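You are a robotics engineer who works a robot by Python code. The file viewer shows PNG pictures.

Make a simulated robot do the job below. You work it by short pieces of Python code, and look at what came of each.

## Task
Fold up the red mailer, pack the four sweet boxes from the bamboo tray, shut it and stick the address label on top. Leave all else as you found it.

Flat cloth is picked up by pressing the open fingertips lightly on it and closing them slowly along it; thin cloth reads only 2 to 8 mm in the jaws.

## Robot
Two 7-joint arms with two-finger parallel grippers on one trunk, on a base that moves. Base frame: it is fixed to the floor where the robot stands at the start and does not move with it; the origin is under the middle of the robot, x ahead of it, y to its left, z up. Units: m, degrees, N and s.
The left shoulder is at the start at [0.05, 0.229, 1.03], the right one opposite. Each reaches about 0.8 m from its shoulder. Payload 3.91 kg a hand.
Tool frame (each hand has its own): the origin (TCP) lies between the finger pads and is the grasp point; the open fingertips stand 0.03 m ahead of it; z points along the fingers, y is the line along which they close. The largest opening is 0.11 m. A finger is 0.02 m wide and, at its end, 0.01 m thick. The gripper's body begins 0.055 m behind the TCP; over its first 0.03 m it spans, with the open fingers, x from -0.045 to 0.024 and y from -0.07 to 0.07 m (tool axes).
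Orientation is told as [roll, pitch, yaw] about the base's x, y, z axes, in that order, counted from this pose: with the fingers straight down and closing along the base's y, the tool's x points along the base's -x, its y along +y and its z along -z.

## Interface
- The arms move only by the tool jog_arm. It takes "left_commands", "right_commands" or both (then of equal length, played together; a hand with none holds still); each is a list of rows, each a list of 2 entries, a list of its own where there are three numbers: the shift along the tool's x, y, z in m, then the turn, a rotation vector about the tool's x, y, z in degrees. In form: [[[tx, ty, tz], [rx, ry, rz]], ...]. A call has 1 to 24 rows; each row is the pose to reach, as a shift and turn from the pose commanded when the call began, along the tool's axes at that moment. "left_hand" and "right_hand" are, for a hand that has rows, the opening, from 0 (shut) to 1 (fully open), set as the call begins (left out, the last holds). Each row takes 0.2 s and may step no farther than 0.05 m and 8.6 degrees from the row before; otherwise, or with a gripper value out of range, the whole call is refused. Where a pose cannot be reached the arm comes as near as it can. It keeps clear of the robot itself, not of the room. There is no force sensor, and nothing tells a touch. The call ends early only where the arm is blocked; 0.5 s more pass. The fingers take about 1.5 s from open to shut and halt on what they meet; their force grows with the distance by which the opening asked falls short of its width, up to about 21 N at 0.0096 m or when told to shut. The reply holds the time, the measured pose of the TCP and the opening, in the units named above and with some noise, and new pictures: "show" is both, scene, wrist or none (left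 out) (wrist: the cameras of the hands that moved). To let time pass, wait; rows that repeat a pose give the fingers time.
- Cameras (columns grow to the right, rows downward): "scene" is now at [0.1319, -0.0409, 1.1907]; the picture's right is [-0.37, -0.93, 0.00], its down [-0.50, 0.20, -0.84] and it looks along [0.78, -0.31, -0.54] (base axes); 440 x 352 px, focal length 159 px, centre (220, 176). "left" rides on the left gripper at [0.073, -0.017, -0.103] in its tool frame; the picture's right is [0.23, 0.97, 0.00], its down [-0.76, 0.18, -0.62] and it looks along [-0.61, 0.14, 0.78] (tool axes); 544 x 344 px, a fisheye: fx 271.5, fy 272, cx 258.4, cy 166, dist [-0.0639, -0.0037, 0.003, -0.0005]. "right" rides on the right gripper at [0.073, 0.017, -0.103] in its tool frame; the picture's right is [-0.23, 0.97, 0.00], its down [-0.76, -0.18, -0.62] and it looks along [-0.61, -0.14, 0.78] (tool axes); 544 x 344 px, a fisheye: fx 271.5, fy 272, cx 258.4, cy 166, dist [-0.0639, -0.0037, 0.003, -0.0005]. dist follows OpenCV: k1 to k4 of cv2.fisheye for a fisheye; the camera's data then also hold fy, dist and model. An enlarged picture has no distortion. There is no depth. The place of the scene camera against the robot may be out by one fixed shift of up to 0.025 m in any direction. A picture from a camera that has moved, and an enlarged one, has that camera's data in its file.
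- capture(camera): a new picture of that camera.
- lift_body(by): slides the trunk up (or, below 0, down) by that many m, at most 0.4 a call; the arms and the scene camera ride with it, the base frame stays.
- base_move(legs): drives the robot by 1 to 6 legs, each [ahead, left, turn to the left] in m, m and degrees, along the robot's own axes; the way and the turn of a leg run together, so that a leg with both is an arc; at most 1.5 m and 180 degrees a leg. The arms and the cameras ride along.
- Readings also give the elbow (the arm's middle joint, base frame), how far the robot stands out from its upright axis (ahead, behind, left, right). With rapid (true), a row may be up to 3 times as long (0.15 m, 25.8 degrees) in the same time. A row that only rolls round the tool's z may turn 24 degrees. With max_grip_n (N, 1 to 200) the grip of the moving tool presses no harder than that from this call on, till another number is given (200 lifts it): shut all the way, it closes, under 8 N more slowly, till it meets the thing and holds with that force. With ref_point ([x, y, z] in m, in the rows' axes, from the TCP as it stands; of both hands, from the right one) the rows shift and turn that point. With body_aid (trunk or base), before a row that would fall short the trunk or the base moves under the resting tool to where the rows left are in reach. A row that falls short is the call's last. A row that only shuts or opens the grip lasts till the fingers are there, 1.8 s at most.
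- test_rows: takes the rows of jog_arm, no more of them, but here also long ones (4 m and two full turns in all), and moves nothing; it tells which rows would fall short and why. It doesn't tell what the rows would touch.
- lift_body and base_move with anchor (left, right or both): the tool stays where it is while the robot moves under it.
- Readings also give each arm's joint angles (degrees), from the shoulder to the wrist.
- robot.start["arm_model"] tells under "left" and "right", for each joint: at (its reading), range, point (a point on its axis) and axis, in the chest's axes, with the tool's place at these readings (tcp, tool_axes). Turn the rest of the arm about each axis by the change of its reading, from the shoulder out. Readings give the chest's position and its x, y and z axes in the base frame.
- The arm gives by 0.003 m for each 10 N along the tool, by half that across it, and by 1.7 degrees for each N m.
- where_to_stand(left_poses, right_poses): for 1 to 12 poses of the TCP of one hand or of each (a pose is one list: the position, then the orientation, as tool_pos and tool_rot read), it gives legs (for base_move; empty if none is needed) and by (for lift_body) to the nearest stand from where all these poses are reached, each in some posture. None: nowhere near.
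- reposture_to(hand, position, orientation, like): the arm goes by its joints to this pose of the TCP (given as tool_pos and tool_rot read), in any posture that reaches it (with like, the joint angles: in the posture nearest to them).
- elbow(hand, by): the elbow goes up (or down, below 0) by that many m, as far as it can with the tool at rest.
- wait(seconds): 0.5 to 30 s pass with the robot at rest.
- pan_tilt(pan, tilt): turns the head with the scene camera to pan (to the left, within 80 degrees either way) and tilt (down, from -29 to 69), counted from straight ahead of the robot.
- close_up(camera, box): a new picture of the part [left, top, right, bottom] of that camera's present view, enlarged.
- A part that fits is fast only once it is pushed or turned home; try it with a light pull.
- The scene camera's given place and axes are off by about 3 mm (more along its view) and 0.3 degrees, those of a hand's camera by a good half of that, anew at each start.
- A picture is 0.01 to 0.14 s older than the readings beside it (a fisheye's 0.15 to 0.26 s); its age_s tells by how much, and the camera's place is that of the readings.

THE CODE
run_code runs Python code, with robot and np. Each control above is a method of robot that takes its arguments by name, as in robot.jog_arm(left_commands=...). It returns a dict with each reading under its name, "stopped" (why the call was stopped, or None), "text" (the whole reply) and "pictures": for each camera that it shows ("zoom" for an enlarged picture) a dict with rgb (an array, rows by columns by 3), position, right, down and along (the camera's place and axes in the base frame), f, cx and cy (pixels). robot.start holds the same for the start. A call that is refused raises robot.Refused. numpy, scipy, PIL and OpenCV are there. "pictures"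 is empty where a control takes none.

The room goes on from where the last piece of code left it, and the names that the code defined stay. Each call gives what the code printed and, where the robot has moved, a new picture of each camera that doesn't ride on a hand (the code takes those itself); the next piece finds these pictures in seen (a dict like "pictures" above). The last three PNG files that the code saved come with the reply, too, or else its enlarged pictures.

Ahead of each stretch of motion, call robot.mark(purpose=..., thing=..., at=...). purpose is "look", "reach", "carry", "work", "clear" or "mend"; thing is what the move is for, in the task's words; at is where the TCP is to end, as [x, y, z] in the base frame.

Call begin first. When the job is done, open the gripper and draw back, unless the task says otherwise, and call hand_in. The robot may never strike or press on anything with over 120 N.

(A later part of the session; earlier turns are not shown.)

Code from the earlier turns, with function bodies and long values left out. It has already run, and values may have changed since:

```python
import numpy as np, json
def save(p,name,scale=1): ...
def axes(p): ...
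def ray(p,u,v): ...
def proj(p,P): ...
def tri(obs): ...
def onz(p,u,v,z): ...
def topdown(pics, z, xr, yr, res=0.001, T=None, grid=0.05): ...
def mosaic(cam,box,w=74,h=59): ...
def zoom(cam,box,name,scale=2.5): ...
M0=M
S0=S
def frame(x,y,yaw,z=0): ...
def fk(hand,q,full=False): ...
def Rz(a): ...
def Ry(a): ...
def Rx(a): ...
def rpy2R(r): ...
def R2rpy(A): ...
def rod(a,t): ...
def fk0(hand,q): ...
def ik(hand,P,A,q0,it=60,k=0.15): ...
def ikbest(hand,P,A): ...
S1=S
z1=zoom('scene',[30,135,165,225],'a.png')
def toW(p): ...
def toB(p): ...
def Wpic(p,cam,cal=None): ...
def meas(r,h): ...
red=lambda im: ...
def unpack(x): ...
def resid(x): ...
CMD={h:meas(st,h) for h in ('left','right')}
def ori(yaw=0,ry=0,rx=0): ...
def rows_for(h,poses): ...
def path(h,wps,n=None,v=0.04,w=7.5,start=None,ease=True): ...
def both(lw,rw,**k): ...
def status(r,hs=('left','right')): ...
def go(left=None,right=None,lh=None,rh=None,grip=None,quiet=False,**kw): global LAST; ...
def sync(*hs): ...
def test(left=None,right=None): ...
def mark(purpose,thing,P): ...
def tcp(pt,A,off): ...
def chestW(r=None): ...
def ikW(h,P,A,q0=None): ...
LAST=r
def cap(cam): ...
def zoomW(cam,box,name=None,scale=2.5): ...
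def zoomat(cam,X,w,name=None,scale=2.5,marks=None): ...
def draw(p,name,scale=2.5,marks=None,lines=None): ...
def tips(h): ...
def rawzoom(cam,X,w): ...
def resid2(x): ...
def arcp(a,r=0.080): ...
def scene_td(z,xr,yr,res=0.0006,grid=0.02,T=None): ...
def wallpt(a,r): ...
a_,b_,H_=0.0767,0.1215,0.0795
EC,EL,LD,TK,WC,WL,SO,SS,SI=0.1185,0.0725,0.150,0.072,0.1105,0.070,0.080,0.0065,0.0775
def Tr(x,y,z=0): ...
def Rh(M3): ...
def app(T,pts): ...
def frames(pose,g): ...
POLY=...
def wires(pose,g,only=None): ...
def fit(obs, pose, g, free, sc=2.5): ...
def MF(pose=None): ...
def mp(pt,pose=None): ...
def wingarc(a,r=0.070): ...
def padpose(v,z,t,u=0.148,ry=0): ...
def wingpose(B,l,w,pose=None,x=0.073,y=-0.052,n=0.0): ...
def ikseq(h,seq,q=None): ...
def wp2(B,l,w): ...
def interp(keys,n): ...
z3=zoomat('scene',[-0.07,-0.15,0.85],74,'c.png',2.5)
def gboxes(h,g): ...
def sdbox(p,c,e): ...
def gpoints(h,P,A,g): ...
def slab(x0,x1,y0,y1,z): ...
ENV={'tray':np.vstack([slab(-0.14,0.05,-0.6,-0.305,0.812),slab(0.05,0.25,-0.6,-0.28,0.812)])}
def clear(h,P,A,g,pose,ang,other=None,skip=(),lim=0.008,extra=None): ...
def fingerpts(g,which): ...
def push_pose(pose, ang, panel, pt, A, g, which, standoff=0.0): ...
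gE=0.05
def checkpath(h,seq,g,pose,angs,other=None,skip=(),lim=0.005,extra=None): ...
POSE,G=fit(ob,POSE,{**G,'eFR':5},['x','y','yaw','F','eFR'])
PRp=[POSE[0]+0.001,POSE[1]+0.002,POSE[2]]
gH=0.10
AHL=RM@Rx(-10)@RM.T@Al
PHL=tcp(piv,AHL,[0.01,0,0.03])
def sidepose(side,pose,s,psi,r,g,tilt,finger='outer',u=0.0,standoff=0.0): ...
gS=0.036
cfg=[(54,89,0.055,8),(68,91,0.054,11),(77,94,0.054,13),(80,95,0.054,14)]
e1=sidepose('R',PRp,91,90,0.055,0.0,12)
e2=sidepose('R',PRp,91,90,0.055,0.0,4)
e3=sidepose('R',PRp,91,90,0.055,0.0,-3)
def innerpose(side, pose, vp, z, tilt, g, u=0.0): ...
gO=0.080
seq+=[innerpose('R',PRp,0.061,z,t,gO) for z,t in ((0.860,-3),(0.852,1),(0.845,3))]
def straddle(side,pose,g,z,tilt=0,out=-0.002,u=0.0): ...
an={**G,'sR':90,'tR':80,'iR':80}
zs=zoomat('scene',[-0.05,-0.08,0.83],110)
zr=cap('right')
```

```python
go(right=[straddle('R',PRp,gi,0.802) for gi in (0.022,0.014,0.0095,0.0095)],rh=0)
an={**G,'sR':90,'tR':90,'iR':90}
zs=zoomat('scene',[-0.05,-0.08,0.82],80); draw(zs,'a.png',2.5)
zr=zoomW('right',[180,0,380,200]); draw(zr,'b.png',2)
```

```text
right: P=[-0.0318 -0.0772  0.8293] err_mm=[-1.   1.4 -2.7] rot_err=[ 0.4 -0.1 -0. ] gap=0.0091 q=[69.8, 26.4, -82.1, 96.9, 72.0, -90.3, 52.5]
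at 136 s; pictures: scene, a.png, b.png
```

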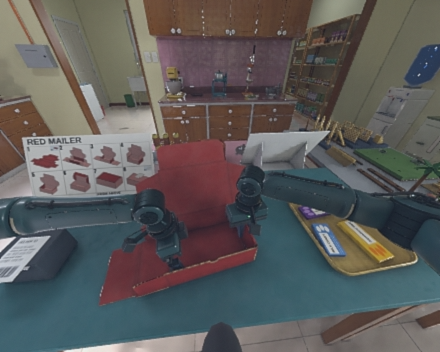

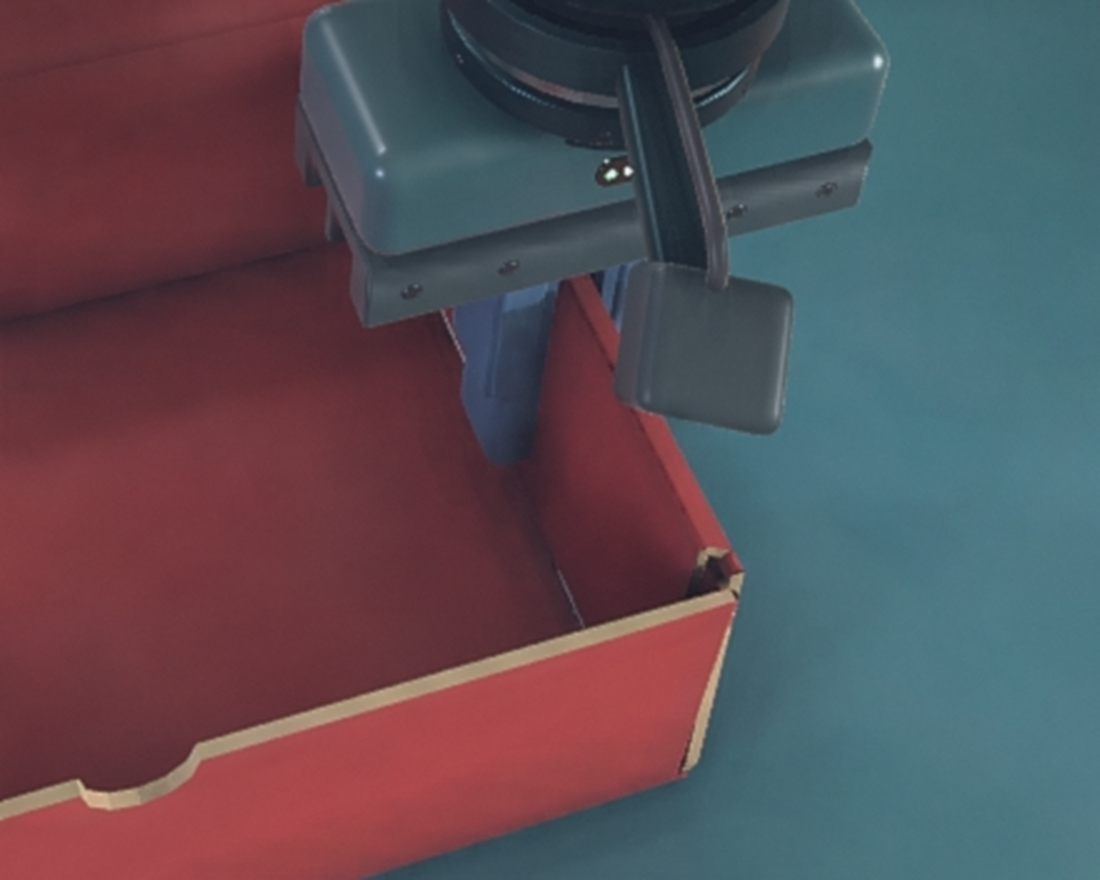

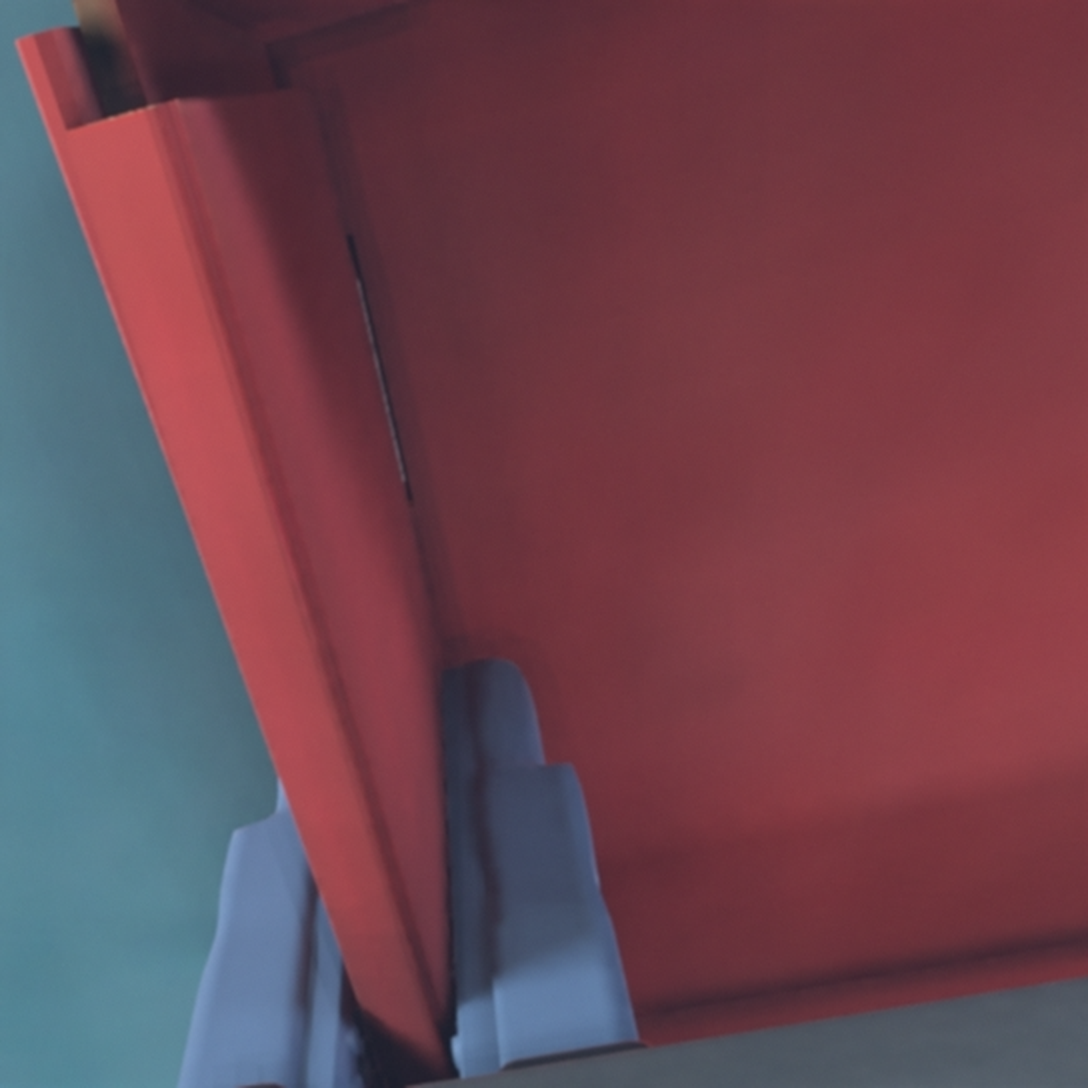

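```python
G.update(sR=90,tR=90,iR=90,eFR=90,eBR=90,B=85,F=87)
POSE_T=[-0.085,0.0,0.0]
Pr,Ar=CMD['right']; Pl,Al=CMD['left']
Tc=np.eye(4); Tc[:3,:3]=Ar; Tc[:3,3]=Pr+[0,0,-0.001]; TrelR=np.linalg.inv(MF(POSE))@Tc
def holdR(pose,dz=0): T=MF(pose)@TrelR; return (T[:3,3]+[0,0,dz],T[:3,:3])
AEL=ori(-90,rx=-35)
B0=push_pose(POSE_T,G,'eBL',(0.018,0.055),AEL,gE,[1],0.012)
up=[(Pl+[0,0,dz],Al) for dz in (0.015,0.05,0.09,0.118)]
hover=(B0[0]+[-0.01,0.025,0.085],ori(-90,rx=-30))
l2=path('left',[hover],n=8,start=up[-1])
ts=np.r_[0,0,0,0,np.cumsum([0.5,1,1,1,1,1,0.8,0.4])/6.7]
poses=[list(np.array(POSE)*(1-t)+np.array(POSE_T)*t) for t in ts]
rr=[holdR(p) for p in poses[:-1]]+[holdR(POSE_T,-0.001)]
ll=up+l2
# the card
cardW=np.array([onz(Wpic(z1,'scene'),u/2.5,v/2.5,0.781) for u,v in ((1043,698),(45,781))]); print(cardW)
ENV['card']=np.array([[cardW[0,0]-0.085*(y-cardW[0,1])+0.27*(z-0.78),y,z] for y in np.arange(cardW[0,1]-0.003,0.62,0.008) for z in np.arange(0.78,1.08,0.008)])
for i,(p,(P,A)) in enumerate(zip(poses,ll)):
    c=clear('left',P,A,max(0.05,0.10-0.012*i),p,G,lim=0.008)
    if c: print(i,c)
test(ll,rr)
for ph in (0,30,60,90,120,140):
    an={**G,'eBL':ph}; P,A=push_pose(POSE_T,an,'eBL',(0.018,0.055),AEL,gE,[1]); print(ph,clear('left',P,A,gE,POSE_T,an,(*holdR(POSE_T),0.01),lim=0.012))
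```

```text
[[0.0731 0.2321 0.781 ]
 [0.0259 0.6579 0.781 ]]
0 ['f+tip/base:7', 'table:8']
TEST 12 every row is in reach
0 ['f+mid/eBL:-1', 'f+tip/sL:11', 'table:12']
30 ['f+tip/eBL:1', 'f+tip/sL:9', 'table:10']
60 ['f+tip/eBL:1', 'f+tip/sL:11', 'table:12']
90 ['f+tip/eBL:1', 'f+tip/sL:11', 'table:13']
120 ['f+tip/base:10', 'palm/eFL:11', 'f+tip/eBL:0', 'table:12']
140 ['f+tip/base:10', 'f+tip/eBL:-1', 'palm/wL:11', 'table:11']
at 136 s; pictures: scene
```

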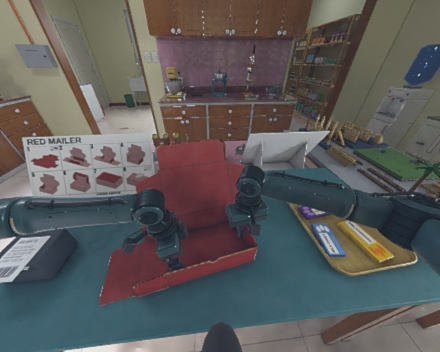

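```python
ENV['card']=np.array([[cardW[0,0]-0.111*(y-cardW[0,1])+0.27*(z-0.78),y,z] for y in np.arange(cardW[0,1]-0.003,0.66,0.008) for z in np.arange(0.78,1.08,0.008)])
# start views (head panned and lower; robot at the origin)
def pick(ps,X):
    best=None
    for p in ps:
        uv=proj(p,X); h,w=p['rgb'].shape[:2]; m=min(uv[0],w-uv[0],uv[1],h-uv[1])
        if best is None or m>best[0]: best=(m,p)
    return best[1]
W0=[Wpic(p,'scene') for p in M0]
topdown([Wpic(S0,'scene')]+W0,0.85,(-0.26,0.02),(0.33,0.6),res=0.0004,grid=0.02).save('a.png')
topdown([Wpic(S1,'scene'),Wpic(z3,'scene')],0.85,(-0.26,0.02),(0.33,0.6),res=0.0004,grid=0.02).save('b.png')
z3w=Wpic(z3,'scene')
print([onz(z3w,u/2.5,v/2.5,0.7805) for u,v in ((888,305),(593,728),(10,783))])
```

```text
[array([-0.7557,  0.0499,  0.7805]), array([-0.8852,  0.1012,  0.7805]), array([-0.9397,  0.2062,  0.7805])]
at 136 s; pictures: a.png, b.png
```

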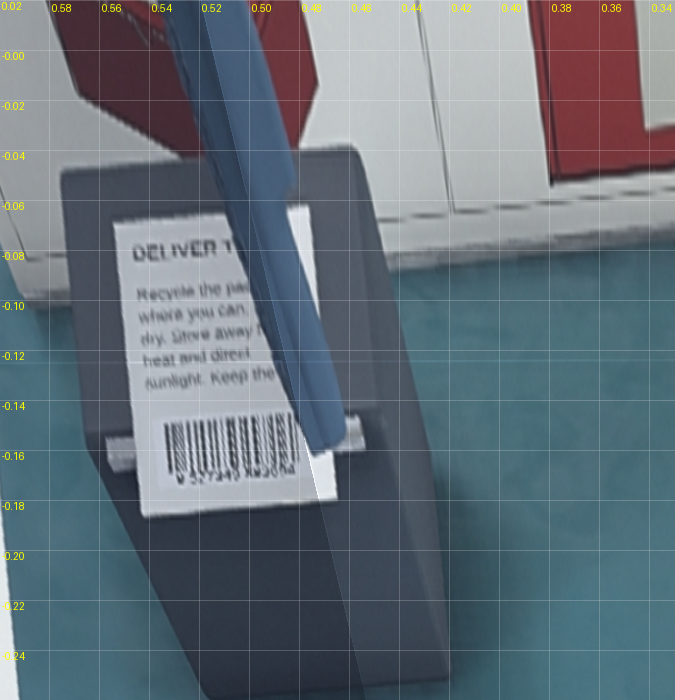

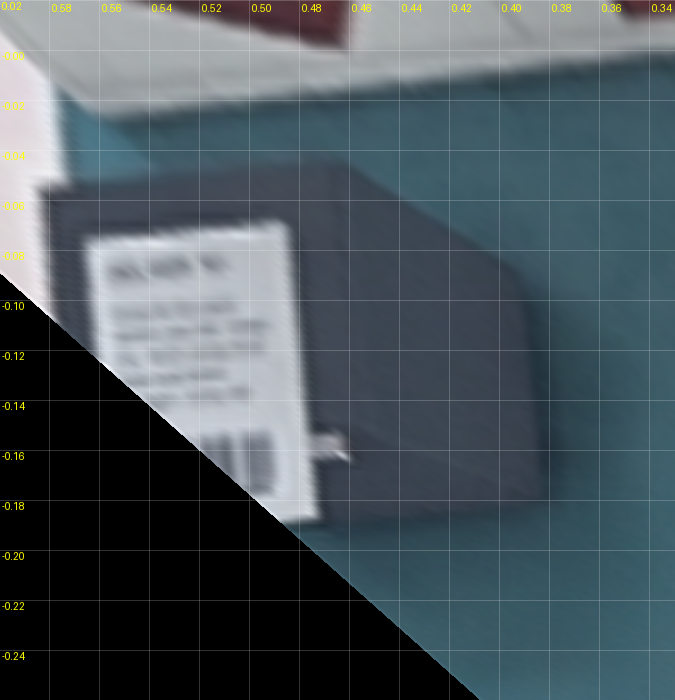

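```python
ENV['disp']=np.vstack([slab(-0.19,-0.04,0.445,0.58,0.862),slab(-0.16,-0.04,0.445,0.46,0.83)])
mark('carry','red mailer',rr[-1][0])
go(ll,rr,lh=gE/0.11)
zs=zoomat('scene',[-0.07,0.03,0.85],250); draw(zs,'a.png',2.5,lines=wires(POSE_T,G))
zl=cap('left'); draw(zl,'b.png',2,lines=wires(POSE_T,G,['eBL','sL','iL','B','eFL']))
```

```text
left: P=[-0.0256  0.2176  0.9048] err_mm=[ 2.4 -0.1 -1.6] rot_err=[-0.   0.3 -0.1] gap=0.0499 q=[75.0, 62.2, -80.3, 102.6, 106.8, -69.5, -54.9]
right: P=[-0.0815 -0.1182  0.8296] err_mm=[ 2.  -1.1 -0.4] rot_err=[-0.2 -0.3  0.3] gap=0.0085 q=[65.5, 36.2, -80.9, 111.6, 69.4, -92.0, 73.2]
at 139 s; pictures: scene, a.png, b.png
```

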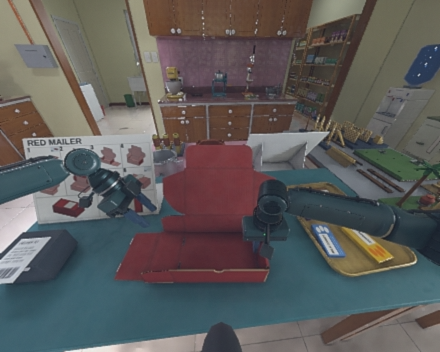

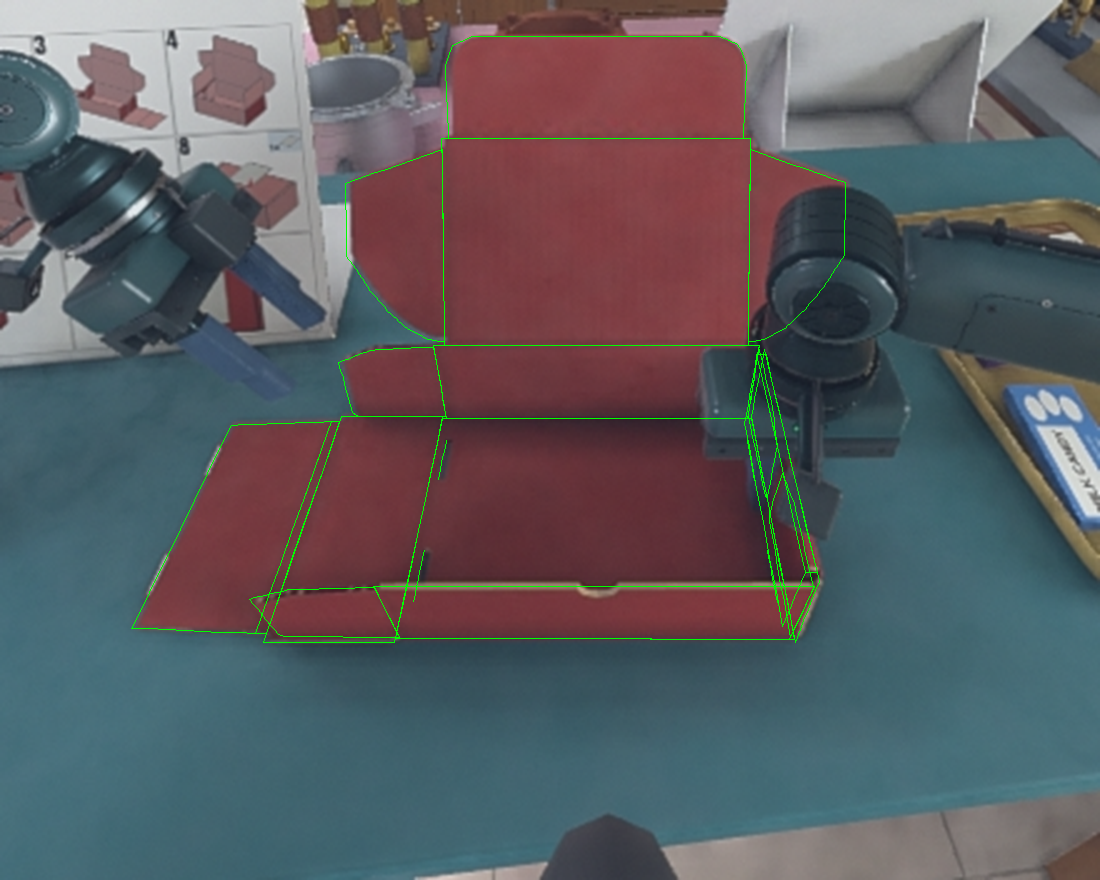

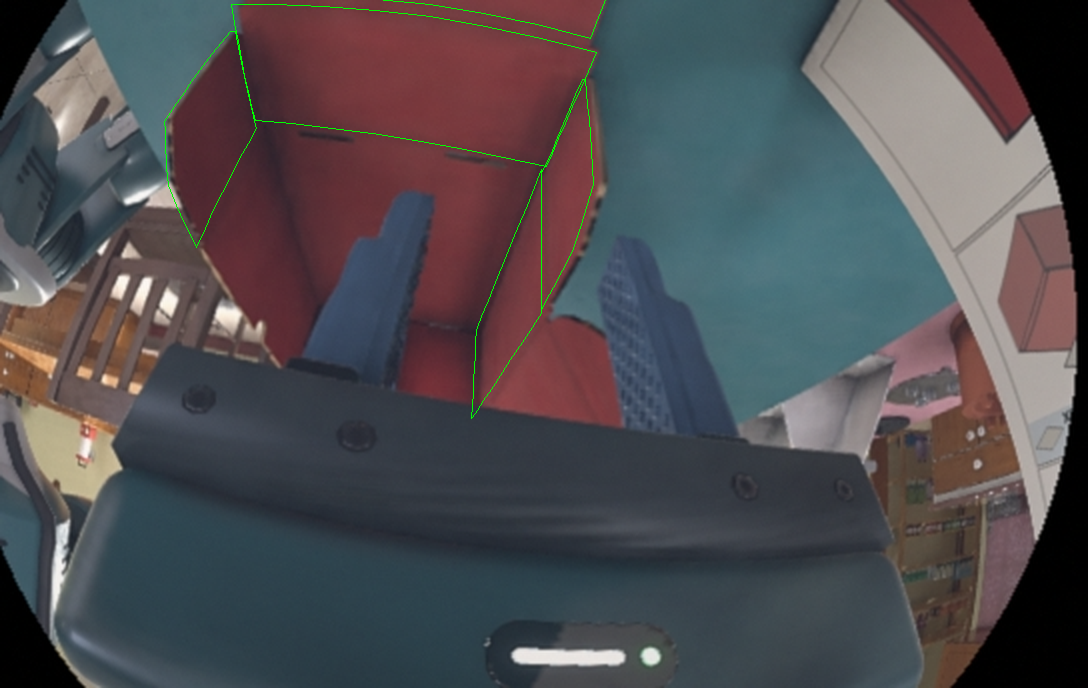

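```python
ob=[(zs,'iL',(-0.071,SI),(134,628)),(zs,'iL',(0.071,SI),(233,424)),(zs,'sL',(-0.0785,SO),(266,641)),(zs,'sL',(0.0785,SO),(344,415)),(zs,'F',(-H_,EC),(381,585)),(zs,'F',(0,-EC,-0.0014),(793,641)),(zs,'lid',(LD,WC),(447,137)),(zs,'lid',(LD,-WC),(751,137)),(zs,'eBL',(0.0615,EL),(342,360))]
POSE,G=fit(ob,POSE_T,G,['x','y','yaw','F','B','lid'])
PLp=[POSE[0]-0.001,POSE[1],POSE[2]]; RM=Rz(POSE[2]); AEL=RM@ori(-90,rx=-35)
B0=push_pose(PLp,G,'eBL',(0.018,0.055),AEL,gE,[1],0.010)
Pr,Ar=CMD['right']; ll=path('left',[B0],n=5)
mark('reach','red mailer back left ear',B0[0])
go(ll,path('right',[(Pr+[0,0,-0.004],Ar)],n=5))
seq=[push_pose(PLp,{**G,'B':G['B']+2,'eBL':ph},'eBL',(0.018,0.055),AEL,gE,[1]) for ph in (0,16,34,52)]
mark('work','red mailer back left ear',push_pose(PLp,{**G,'eBL':141},'eBL',(0.018,0.055),AEL,gE,[1])[0])
go(left=seq)
zs=zoomat('scene',[-0.07,0.1,0.82],130); draw(zs,'a.png',2.5,lines=wires(POSE,{**G,'eBL':52}))
```

```text
fit [-0.0845 -0.002   0.0662] {'F': 87.4, 'B': 83.3, 'lid': -28.1} res [ 1. -0.  1.  1.  1.  0.  0.  1. -3. -1.  0. -0. -0.  0. -0. -0.  1.  1.]
STOP/NOTE stopped in row 5 (left hand): the arm was blocked; the commanded pose is now the measured one []
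left: P=[-0.0027  0.1998  0.8573] err_mm=[17.4  8.4 36.6] rot_err=[-1.2 -5.3  1.5] gap=0.054 q=[68.8, 59.7, -81.7, 98.5, 106.8, -56.5, -61.8]
right: P=[-0.0824 -0.12    0.8294] err_mm=[ 1.  -2.9  3.4] rot_err=[-0.1 -0.2 -0. ] gap=0.0085 q=[65.8, 36.5, -80.4, 112.0, 70.0, -92.5, 73.5]
left: P=[-0.0568  0.1852  0.8544] err_mm=[18.2  8.3 32.6] rot_err=[-1.  -5.2  1.7] gap=0.0539 q=[69.2, 65.6, -85.8, 112.2, 101.4, -50.9, -53.3]
at 142 s; pictures: scene, a.png
```

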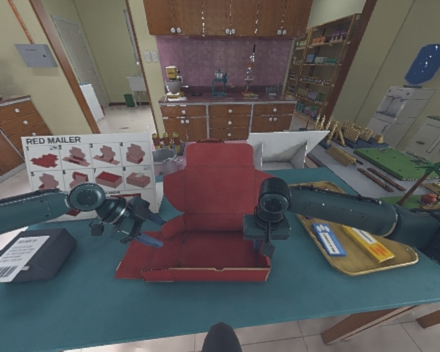

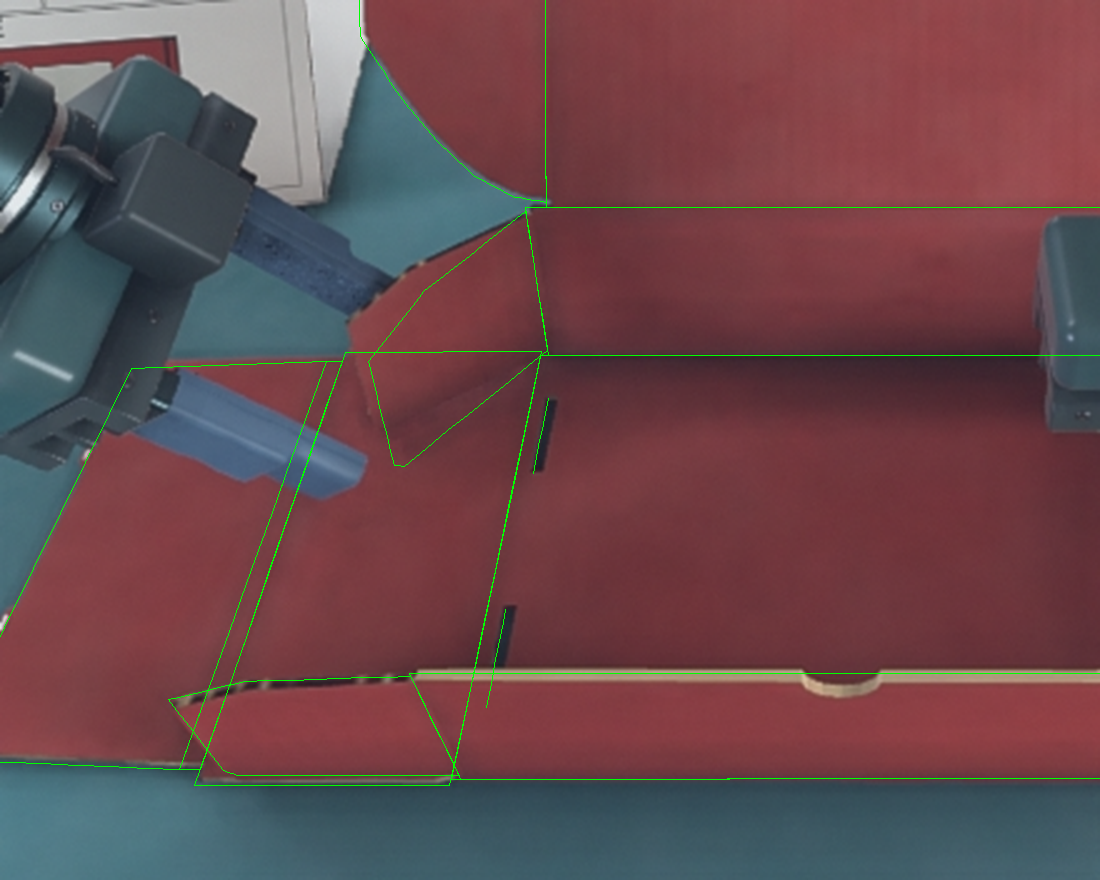

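```python
_go=go
def go(*a,**k):
    r=_go(*a,**k)
    if r['stopped']:
        sync('left','right'); raise RuntimeError('stopped: '+r['stopped'])
    return r
sync('left'); print(LAST['left_elbow'],toW(LAST['left_elbow']))
dense=path('left',[B0],n=12,start=hover,ease=False)
checkpath('left',dense,gE,PLp,{**G,'eBL':0},lim=0.006)
zs=zoomat('scene',[-0.07,0.03,0.85],250); draw(zs,'a.png',2.5)
zl=cap('left'); draw(zl,'b.png',2); status(LAST)
z4=zoomat('scene',[-0.02,0.15,0.83],74,'c.png')
```

```text
[0.6027, -0.0169, 1.067] [-0.2886  0.4995  1.067 ]
left 4 ['f+tip/eBL:4']
left 5 ['f+tip/eBL:2']
left 6 ['f+tip/eBL:3']
left 7 ['f+tip/eBL:4']
left 8 ['f+mid/eBL:5']
left 9 ['f+mid/eBL:5']
left: P=[-0.0568  0.1852  0.8544] err_mm=[0. 0. 0.] rot_err=[0. 0. 0.] gap=0.0539 q=[69.2, 65.6, -85.8, 112.2, 101.4, -50.9, -53.3]
right: P=[-0.0822 -0.1202  0.8293] err_mm=[ 1.3 -3.1  3.3] rot_err=[-0.1 -0.2  0.1] gap=0.0085 q=[65.9, 36.5, -80.3, 112.1, 70.2, -92.6, 73.5]
at 142 s; pictures: a.png, b.png, c.png
```

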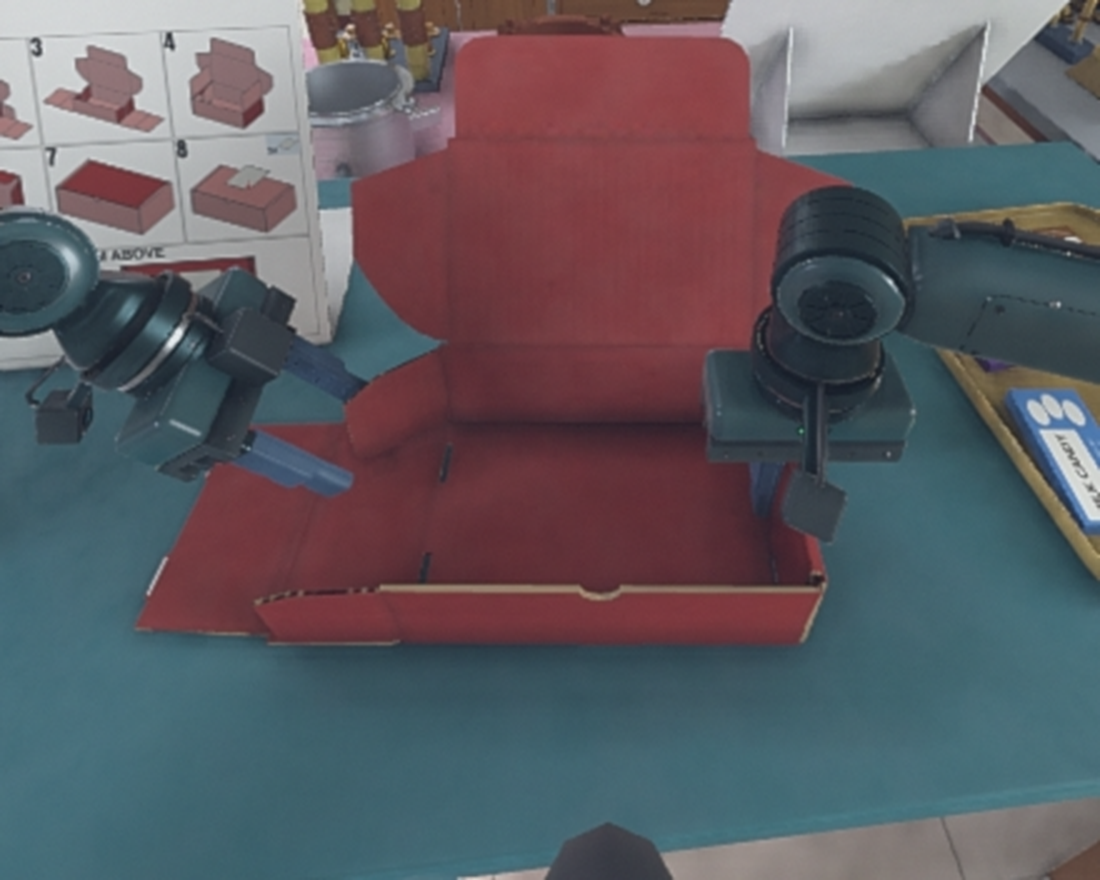

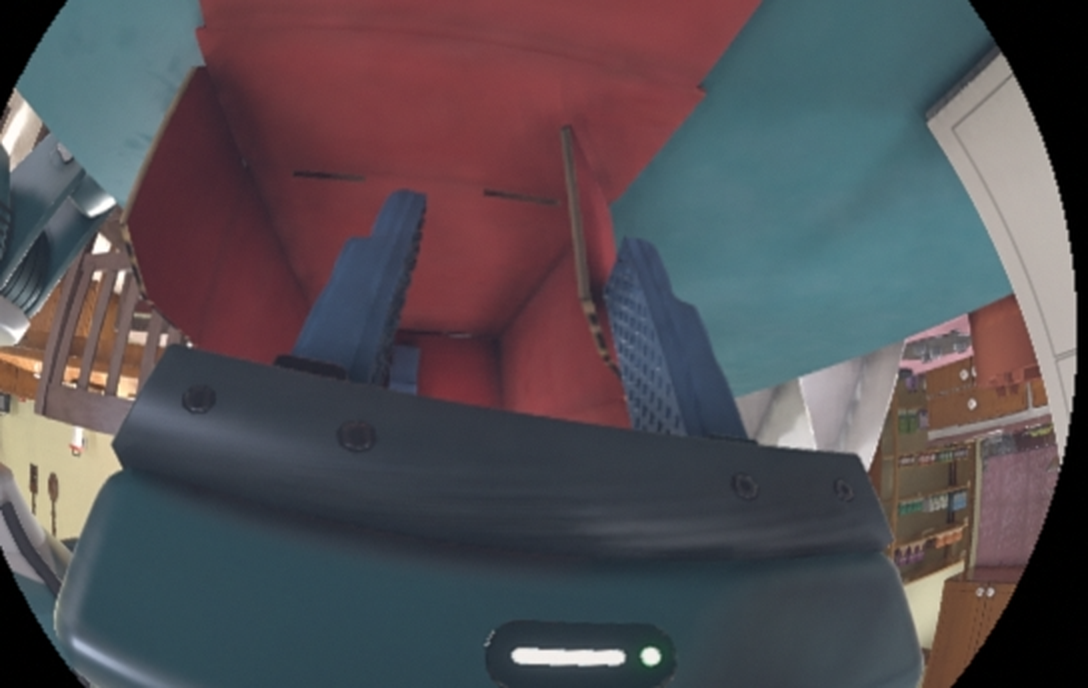

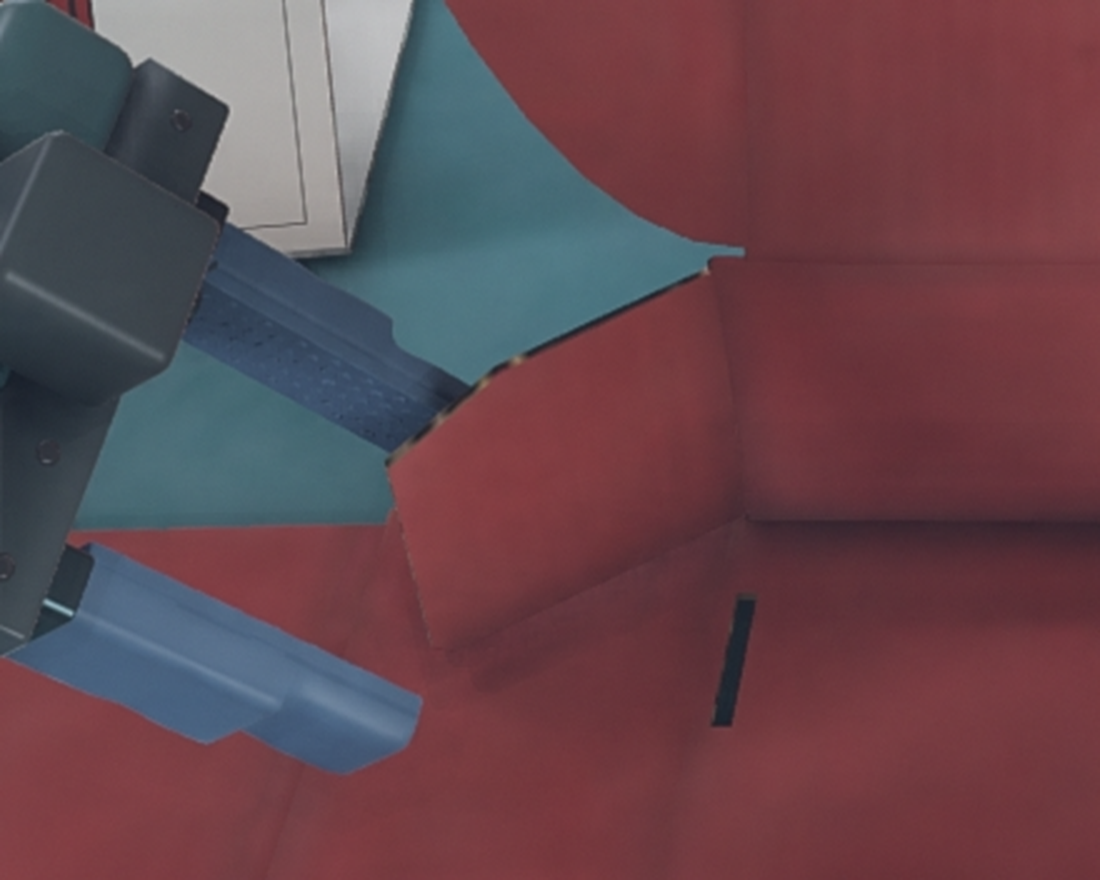

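```python
ob=[(zs,'iL',(-0.071,SI),(136,630)),(zs,'sL',(-0.0785,SO),(269,644)),(zs,'F',(-H_,EC),(381,588)),(zs,'F',(0,-EC,-0.0014),(800,644)),(zs,'lid',(LD,WC),(449,139)),(zs,'lid',(LD,-WC),(754,138)),(z4,'eBL',(0.0615,EL),(388,463)),(z4,'B',(H_,EC),(709,259)),(z4,'base',(0.025,0.1147,0.0013),(722,726))]
POSE,G=fit(ob,POSE,{**G,'eBL':33},['x','y','yaw','F','B','lid','eBL'])
PLp=[POSE[0]-0.001,POSE[1],POSE[2]]; RM=Rz(POSE[2]); AEL=RM@ori(-90,rx=-35); gL=0.054
keys=((36,0.035),(42,0.022),(58,0.018),(78,0.018),(98,0.018),(116,0.018),(131,0.018),(141,0.018))
seq=[push_pose(PLp,{**G,'B':85,'eBL':ph},'eBL',(z,0.055),AEL,gL,[1]) for ph,z in keys]
checkpath('left',seq,gL,PLp,[{**G,'eBL':ph} for ph,z in keys],skip=('eBL',),lim=0.008); test(left=seq)
mark('work','red mailer back left ear',seq[-1][0])
go(left=seq)
zs=zoomat('scene',[-0.07,0.1,0.82],130); draw(zs,'a.png',2.5,lines=wires(POSE,{**G,'eBL':141}))
```

```text
fit [-0.0837 -0.0042  0.0582] {'F': 86.9, 'B': 82.9, 'lid': -28.1, 'eBL': 34.4} res [-0.  1. -1.  1. -2. -0. -2. -0.  0. -1. -0. -0. -2.  1.  1. -1.  2. -0.]
left 5 ['palm/eFL:8']
TEST 8 every row is in reach
left: P=[-0.0777  0.0958  0.8213] err_mm=[-0.3 -0.2  0.1] rot_err=[-0.  -0.   0.2] gap=0.054 q=[66.8, 51.4, -88.3, 111.9, 90.6, -50.3, -36.6]
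at 144 s; pictures: scene, a.png
```

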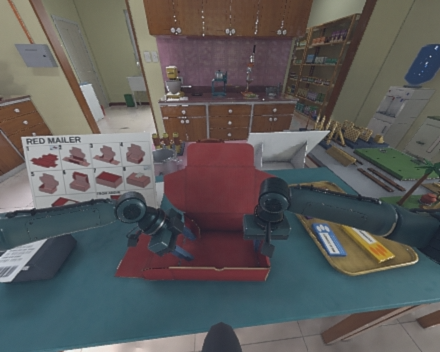

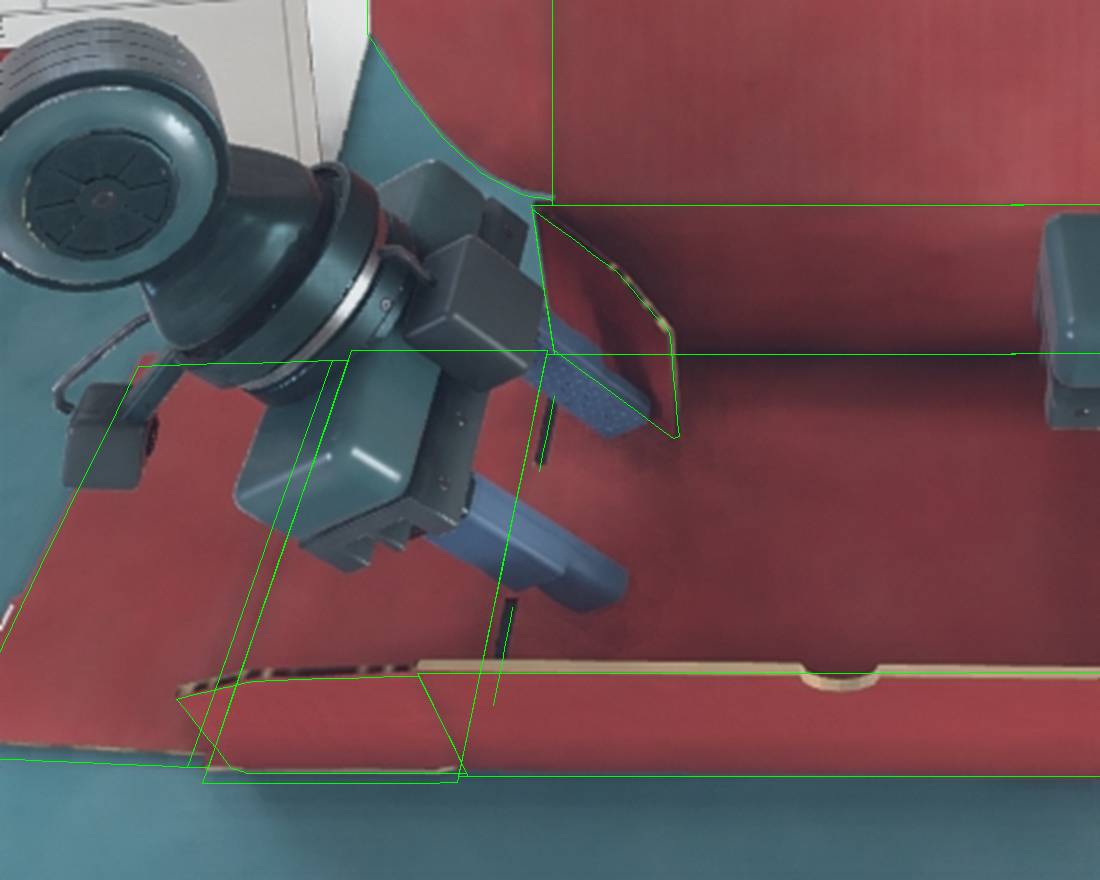

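```python
G['eBL']=92
Pl,Al=CMD['left']; Pr,Ar=CMD['right']
F0=push_pose(PLp,G,'eFL',(-0.016,0.058),AEL,0,[1,-1],0.014)
lw=[(Pl+[-0.012,0.06,0.006],AEL),(np.array([-0.125,0.222,F0[0][2]+0.006]),AEL),(np.array([-0.175,0.232,F0[0][2]+0.004]),AEL),(F0[0]+[-0.006,0.02,0],AEL),F0]
seq=path('left',lw,v=0.03); print(len(seq))
dense=path('left',lw,n=30); checkpath('left',dense[7:],[0.03]*4+[0.01]*3+[0]*30,PLp,G,skip=('sL','iL','tL'),lim=0.012); test(left=seq)
mark('reach','red mailer front left ear',F0[0])
go(seq,path('right',[(Pr+[0,0,-0.003],Ar)],n=len(seq)),lh=0)
zs=zoomat('scene',[-0.09,0.08,0.82],170); draw(zs,'a.png',2.5,lines=wires(POSE,G))
zl=cap('left'); draw(zl,'b.png',2,lines=wires(POSE,G,['eFL','sL','F']))
```

```text
9
left 16 ['table:12']
left 17 ['table:11']
left 18 ['table:9']
left 19 ['table:9']
left 20 ['table:9']
left 21 ['f+mid/eFL:10', 'table:9']
left 22 ['f+mid/eFL:8', 'table:9']
TEST 9 every row is in reach
left: P=[-0.1865  0.1903  0.8196] err_mm=[0.1 0.7 0.2] rot_err=[-0.3 -0.  -0.1] gap=0.0 q=[57.0, 78.6, -88.0, 131.2, 91.1, -44.8, -48.0]
right: P=[-0.0812 -0.1204  0.8295] err_mm=[ 2.3 -3.3  6.5] rot_err=[-0.1 -0.2 -0.4] gap=0.0085 q=[65.7, 36.4, -80.4, 111.7, 69.9, -92.4, 73.5]
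at 147 s; pictures: scene, a.png, b.png
```

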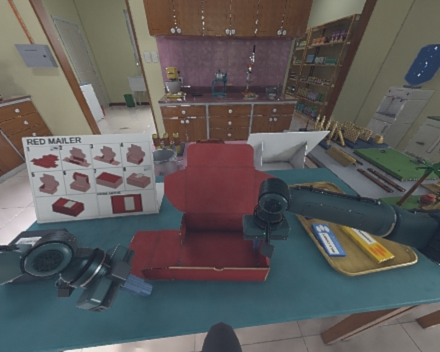

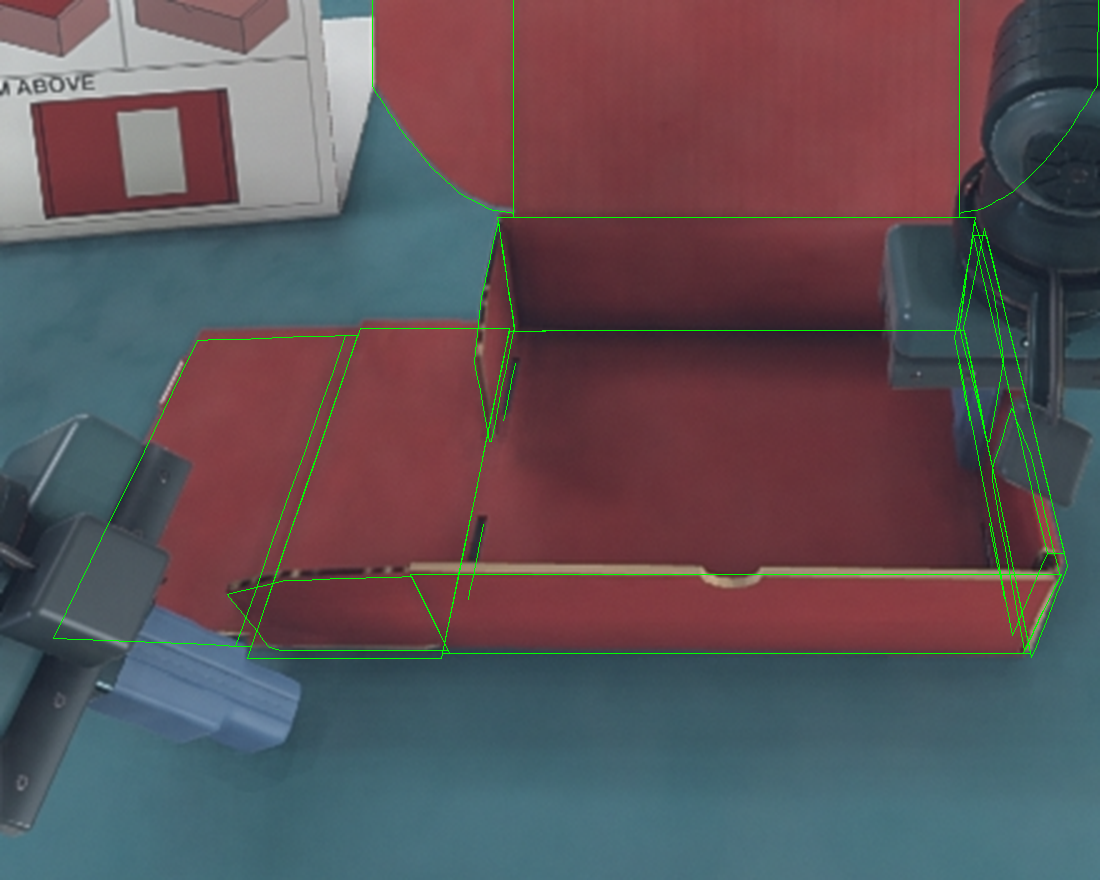

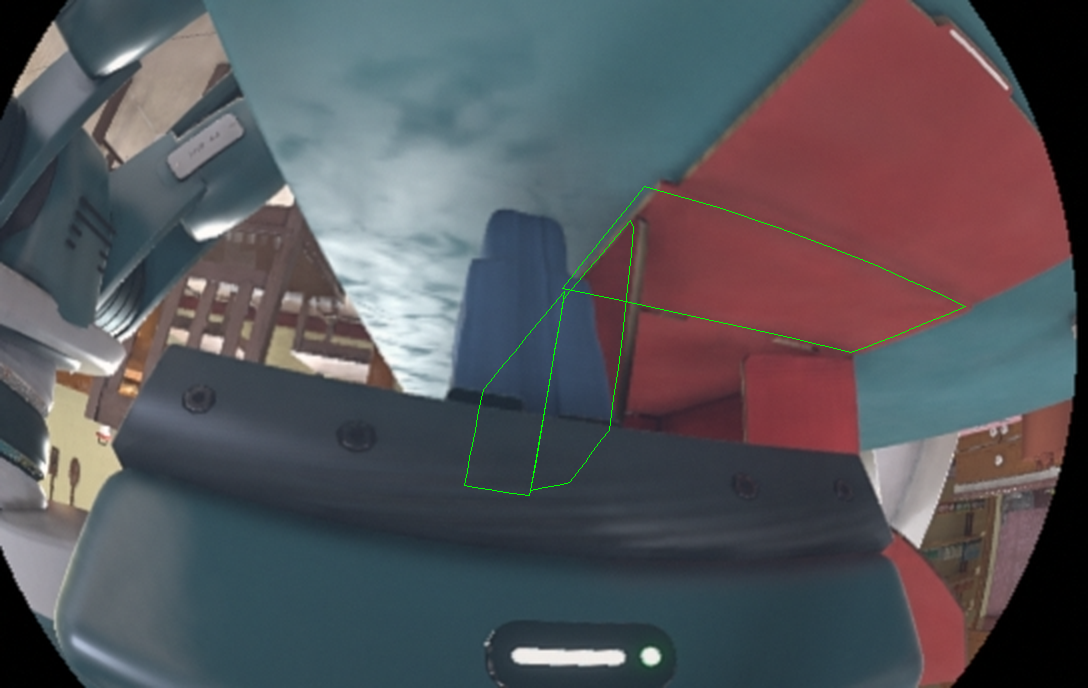

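```python
import inspect
print(POLY)
zs=zoomat('scene',[-0.08,0.05,0.82],200,'a.png',2.5)
draw(zs,'a.png',2.5,lines=wires(POSE,G))
cl=cap('left'); draw(cl,'b.png',2)
cs=cap('scene'); draw(cs,'c.png',2.5)
```

```text
{'base': [(-0.0767, -0.1215), (0.0767, -0.1215), (0.0767, 0.1215), (-0.0767, 0.1215)], 'F': [(0, -0.1185), (-0.0795, -0.1185), (-0.0795, 0.1185), (0, 0.1185)], 'B': [(0, -0.1185), (0.0795, -0.1185), (0.0795, 0.1185), (0, 0.1185)], 'lid': [(0, -0.1105), (0.15, -0.1105), (0.15, 0.1105), (0, 0.1105)], 'tuck': [(0, -0.1055), (0.052, -0.1055), (0.066, -0.0995), (0.072, -0.0855), (0.072, 0.0855), (0.066, 0.0995), (0.052, 0.1055), (0, 0.1055)], 'eFL': [(-0.003, 0), (-0.003, 0.069), (-0.007, 0.0725), (-0.0615, 0.0725), (-0.0742, 0.047), (-0.0775, 0)], 'eBL': [(0.003, 0), (0.003, 0.069), (0.007, 0.0725), (0.0615, 0.0725), (0.0742, 0.047), (0.0775, 0)], 'wL': [(0.002, 0), (0.004, 0.012), (0.012, 0.027), (0.025, 0.041), (0.042, 0.055), (0.065, 0.07), (0.118, 0.07), (0.142, 0)], 'sL': [(-0.0785, 0), (-0.0785, 0.08), (0.0785, 0.08), (0.0785, 0)], 'tL': [(-0.074, 0), (-0.074, 0.0065), (0.074, 0.0065), (0.074, 0)], 'iL': [(-0.074, 0), (-0.071, 0.0775), (0.071, 0.0775), (0.074, 0)], 'eFR': [(-0.003, 0), (-0.003, -0.069), (-0.007, -0.0725), (-0.0615, -0.0725), (-0.0742, -0.047), (-0.0775, 0)], 'eBR': [(0.003, 0), (0.003, -0.069), (0.007, -0.0725), (0.0615, -0.0725), (0.0742, -0.047), (0.0775, 0)], 'wR': [(0.002, 0), (0.004, -0.012), (0.012, -0.027), (0.025, -0.041), (0.042, -0.055), (0.065, -0.07), (0.118, -0.07), (0.142, 0)], 'sR': [(-0.0785, 0), (-0.0785, -0.08), (0.0785, -0.08), (0.0785, 0)], 'tR': [(-0.074, 0), (-0.074, -0.0065), (0.074, -0.0065), (0.074, 0)], 'iR': [(-0.074, 0), (-0.071, -0.0775), (0.071, -0.0775), (0.074, 0)]}
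at 147 s; pictures: a.png, b.png, c.png
```

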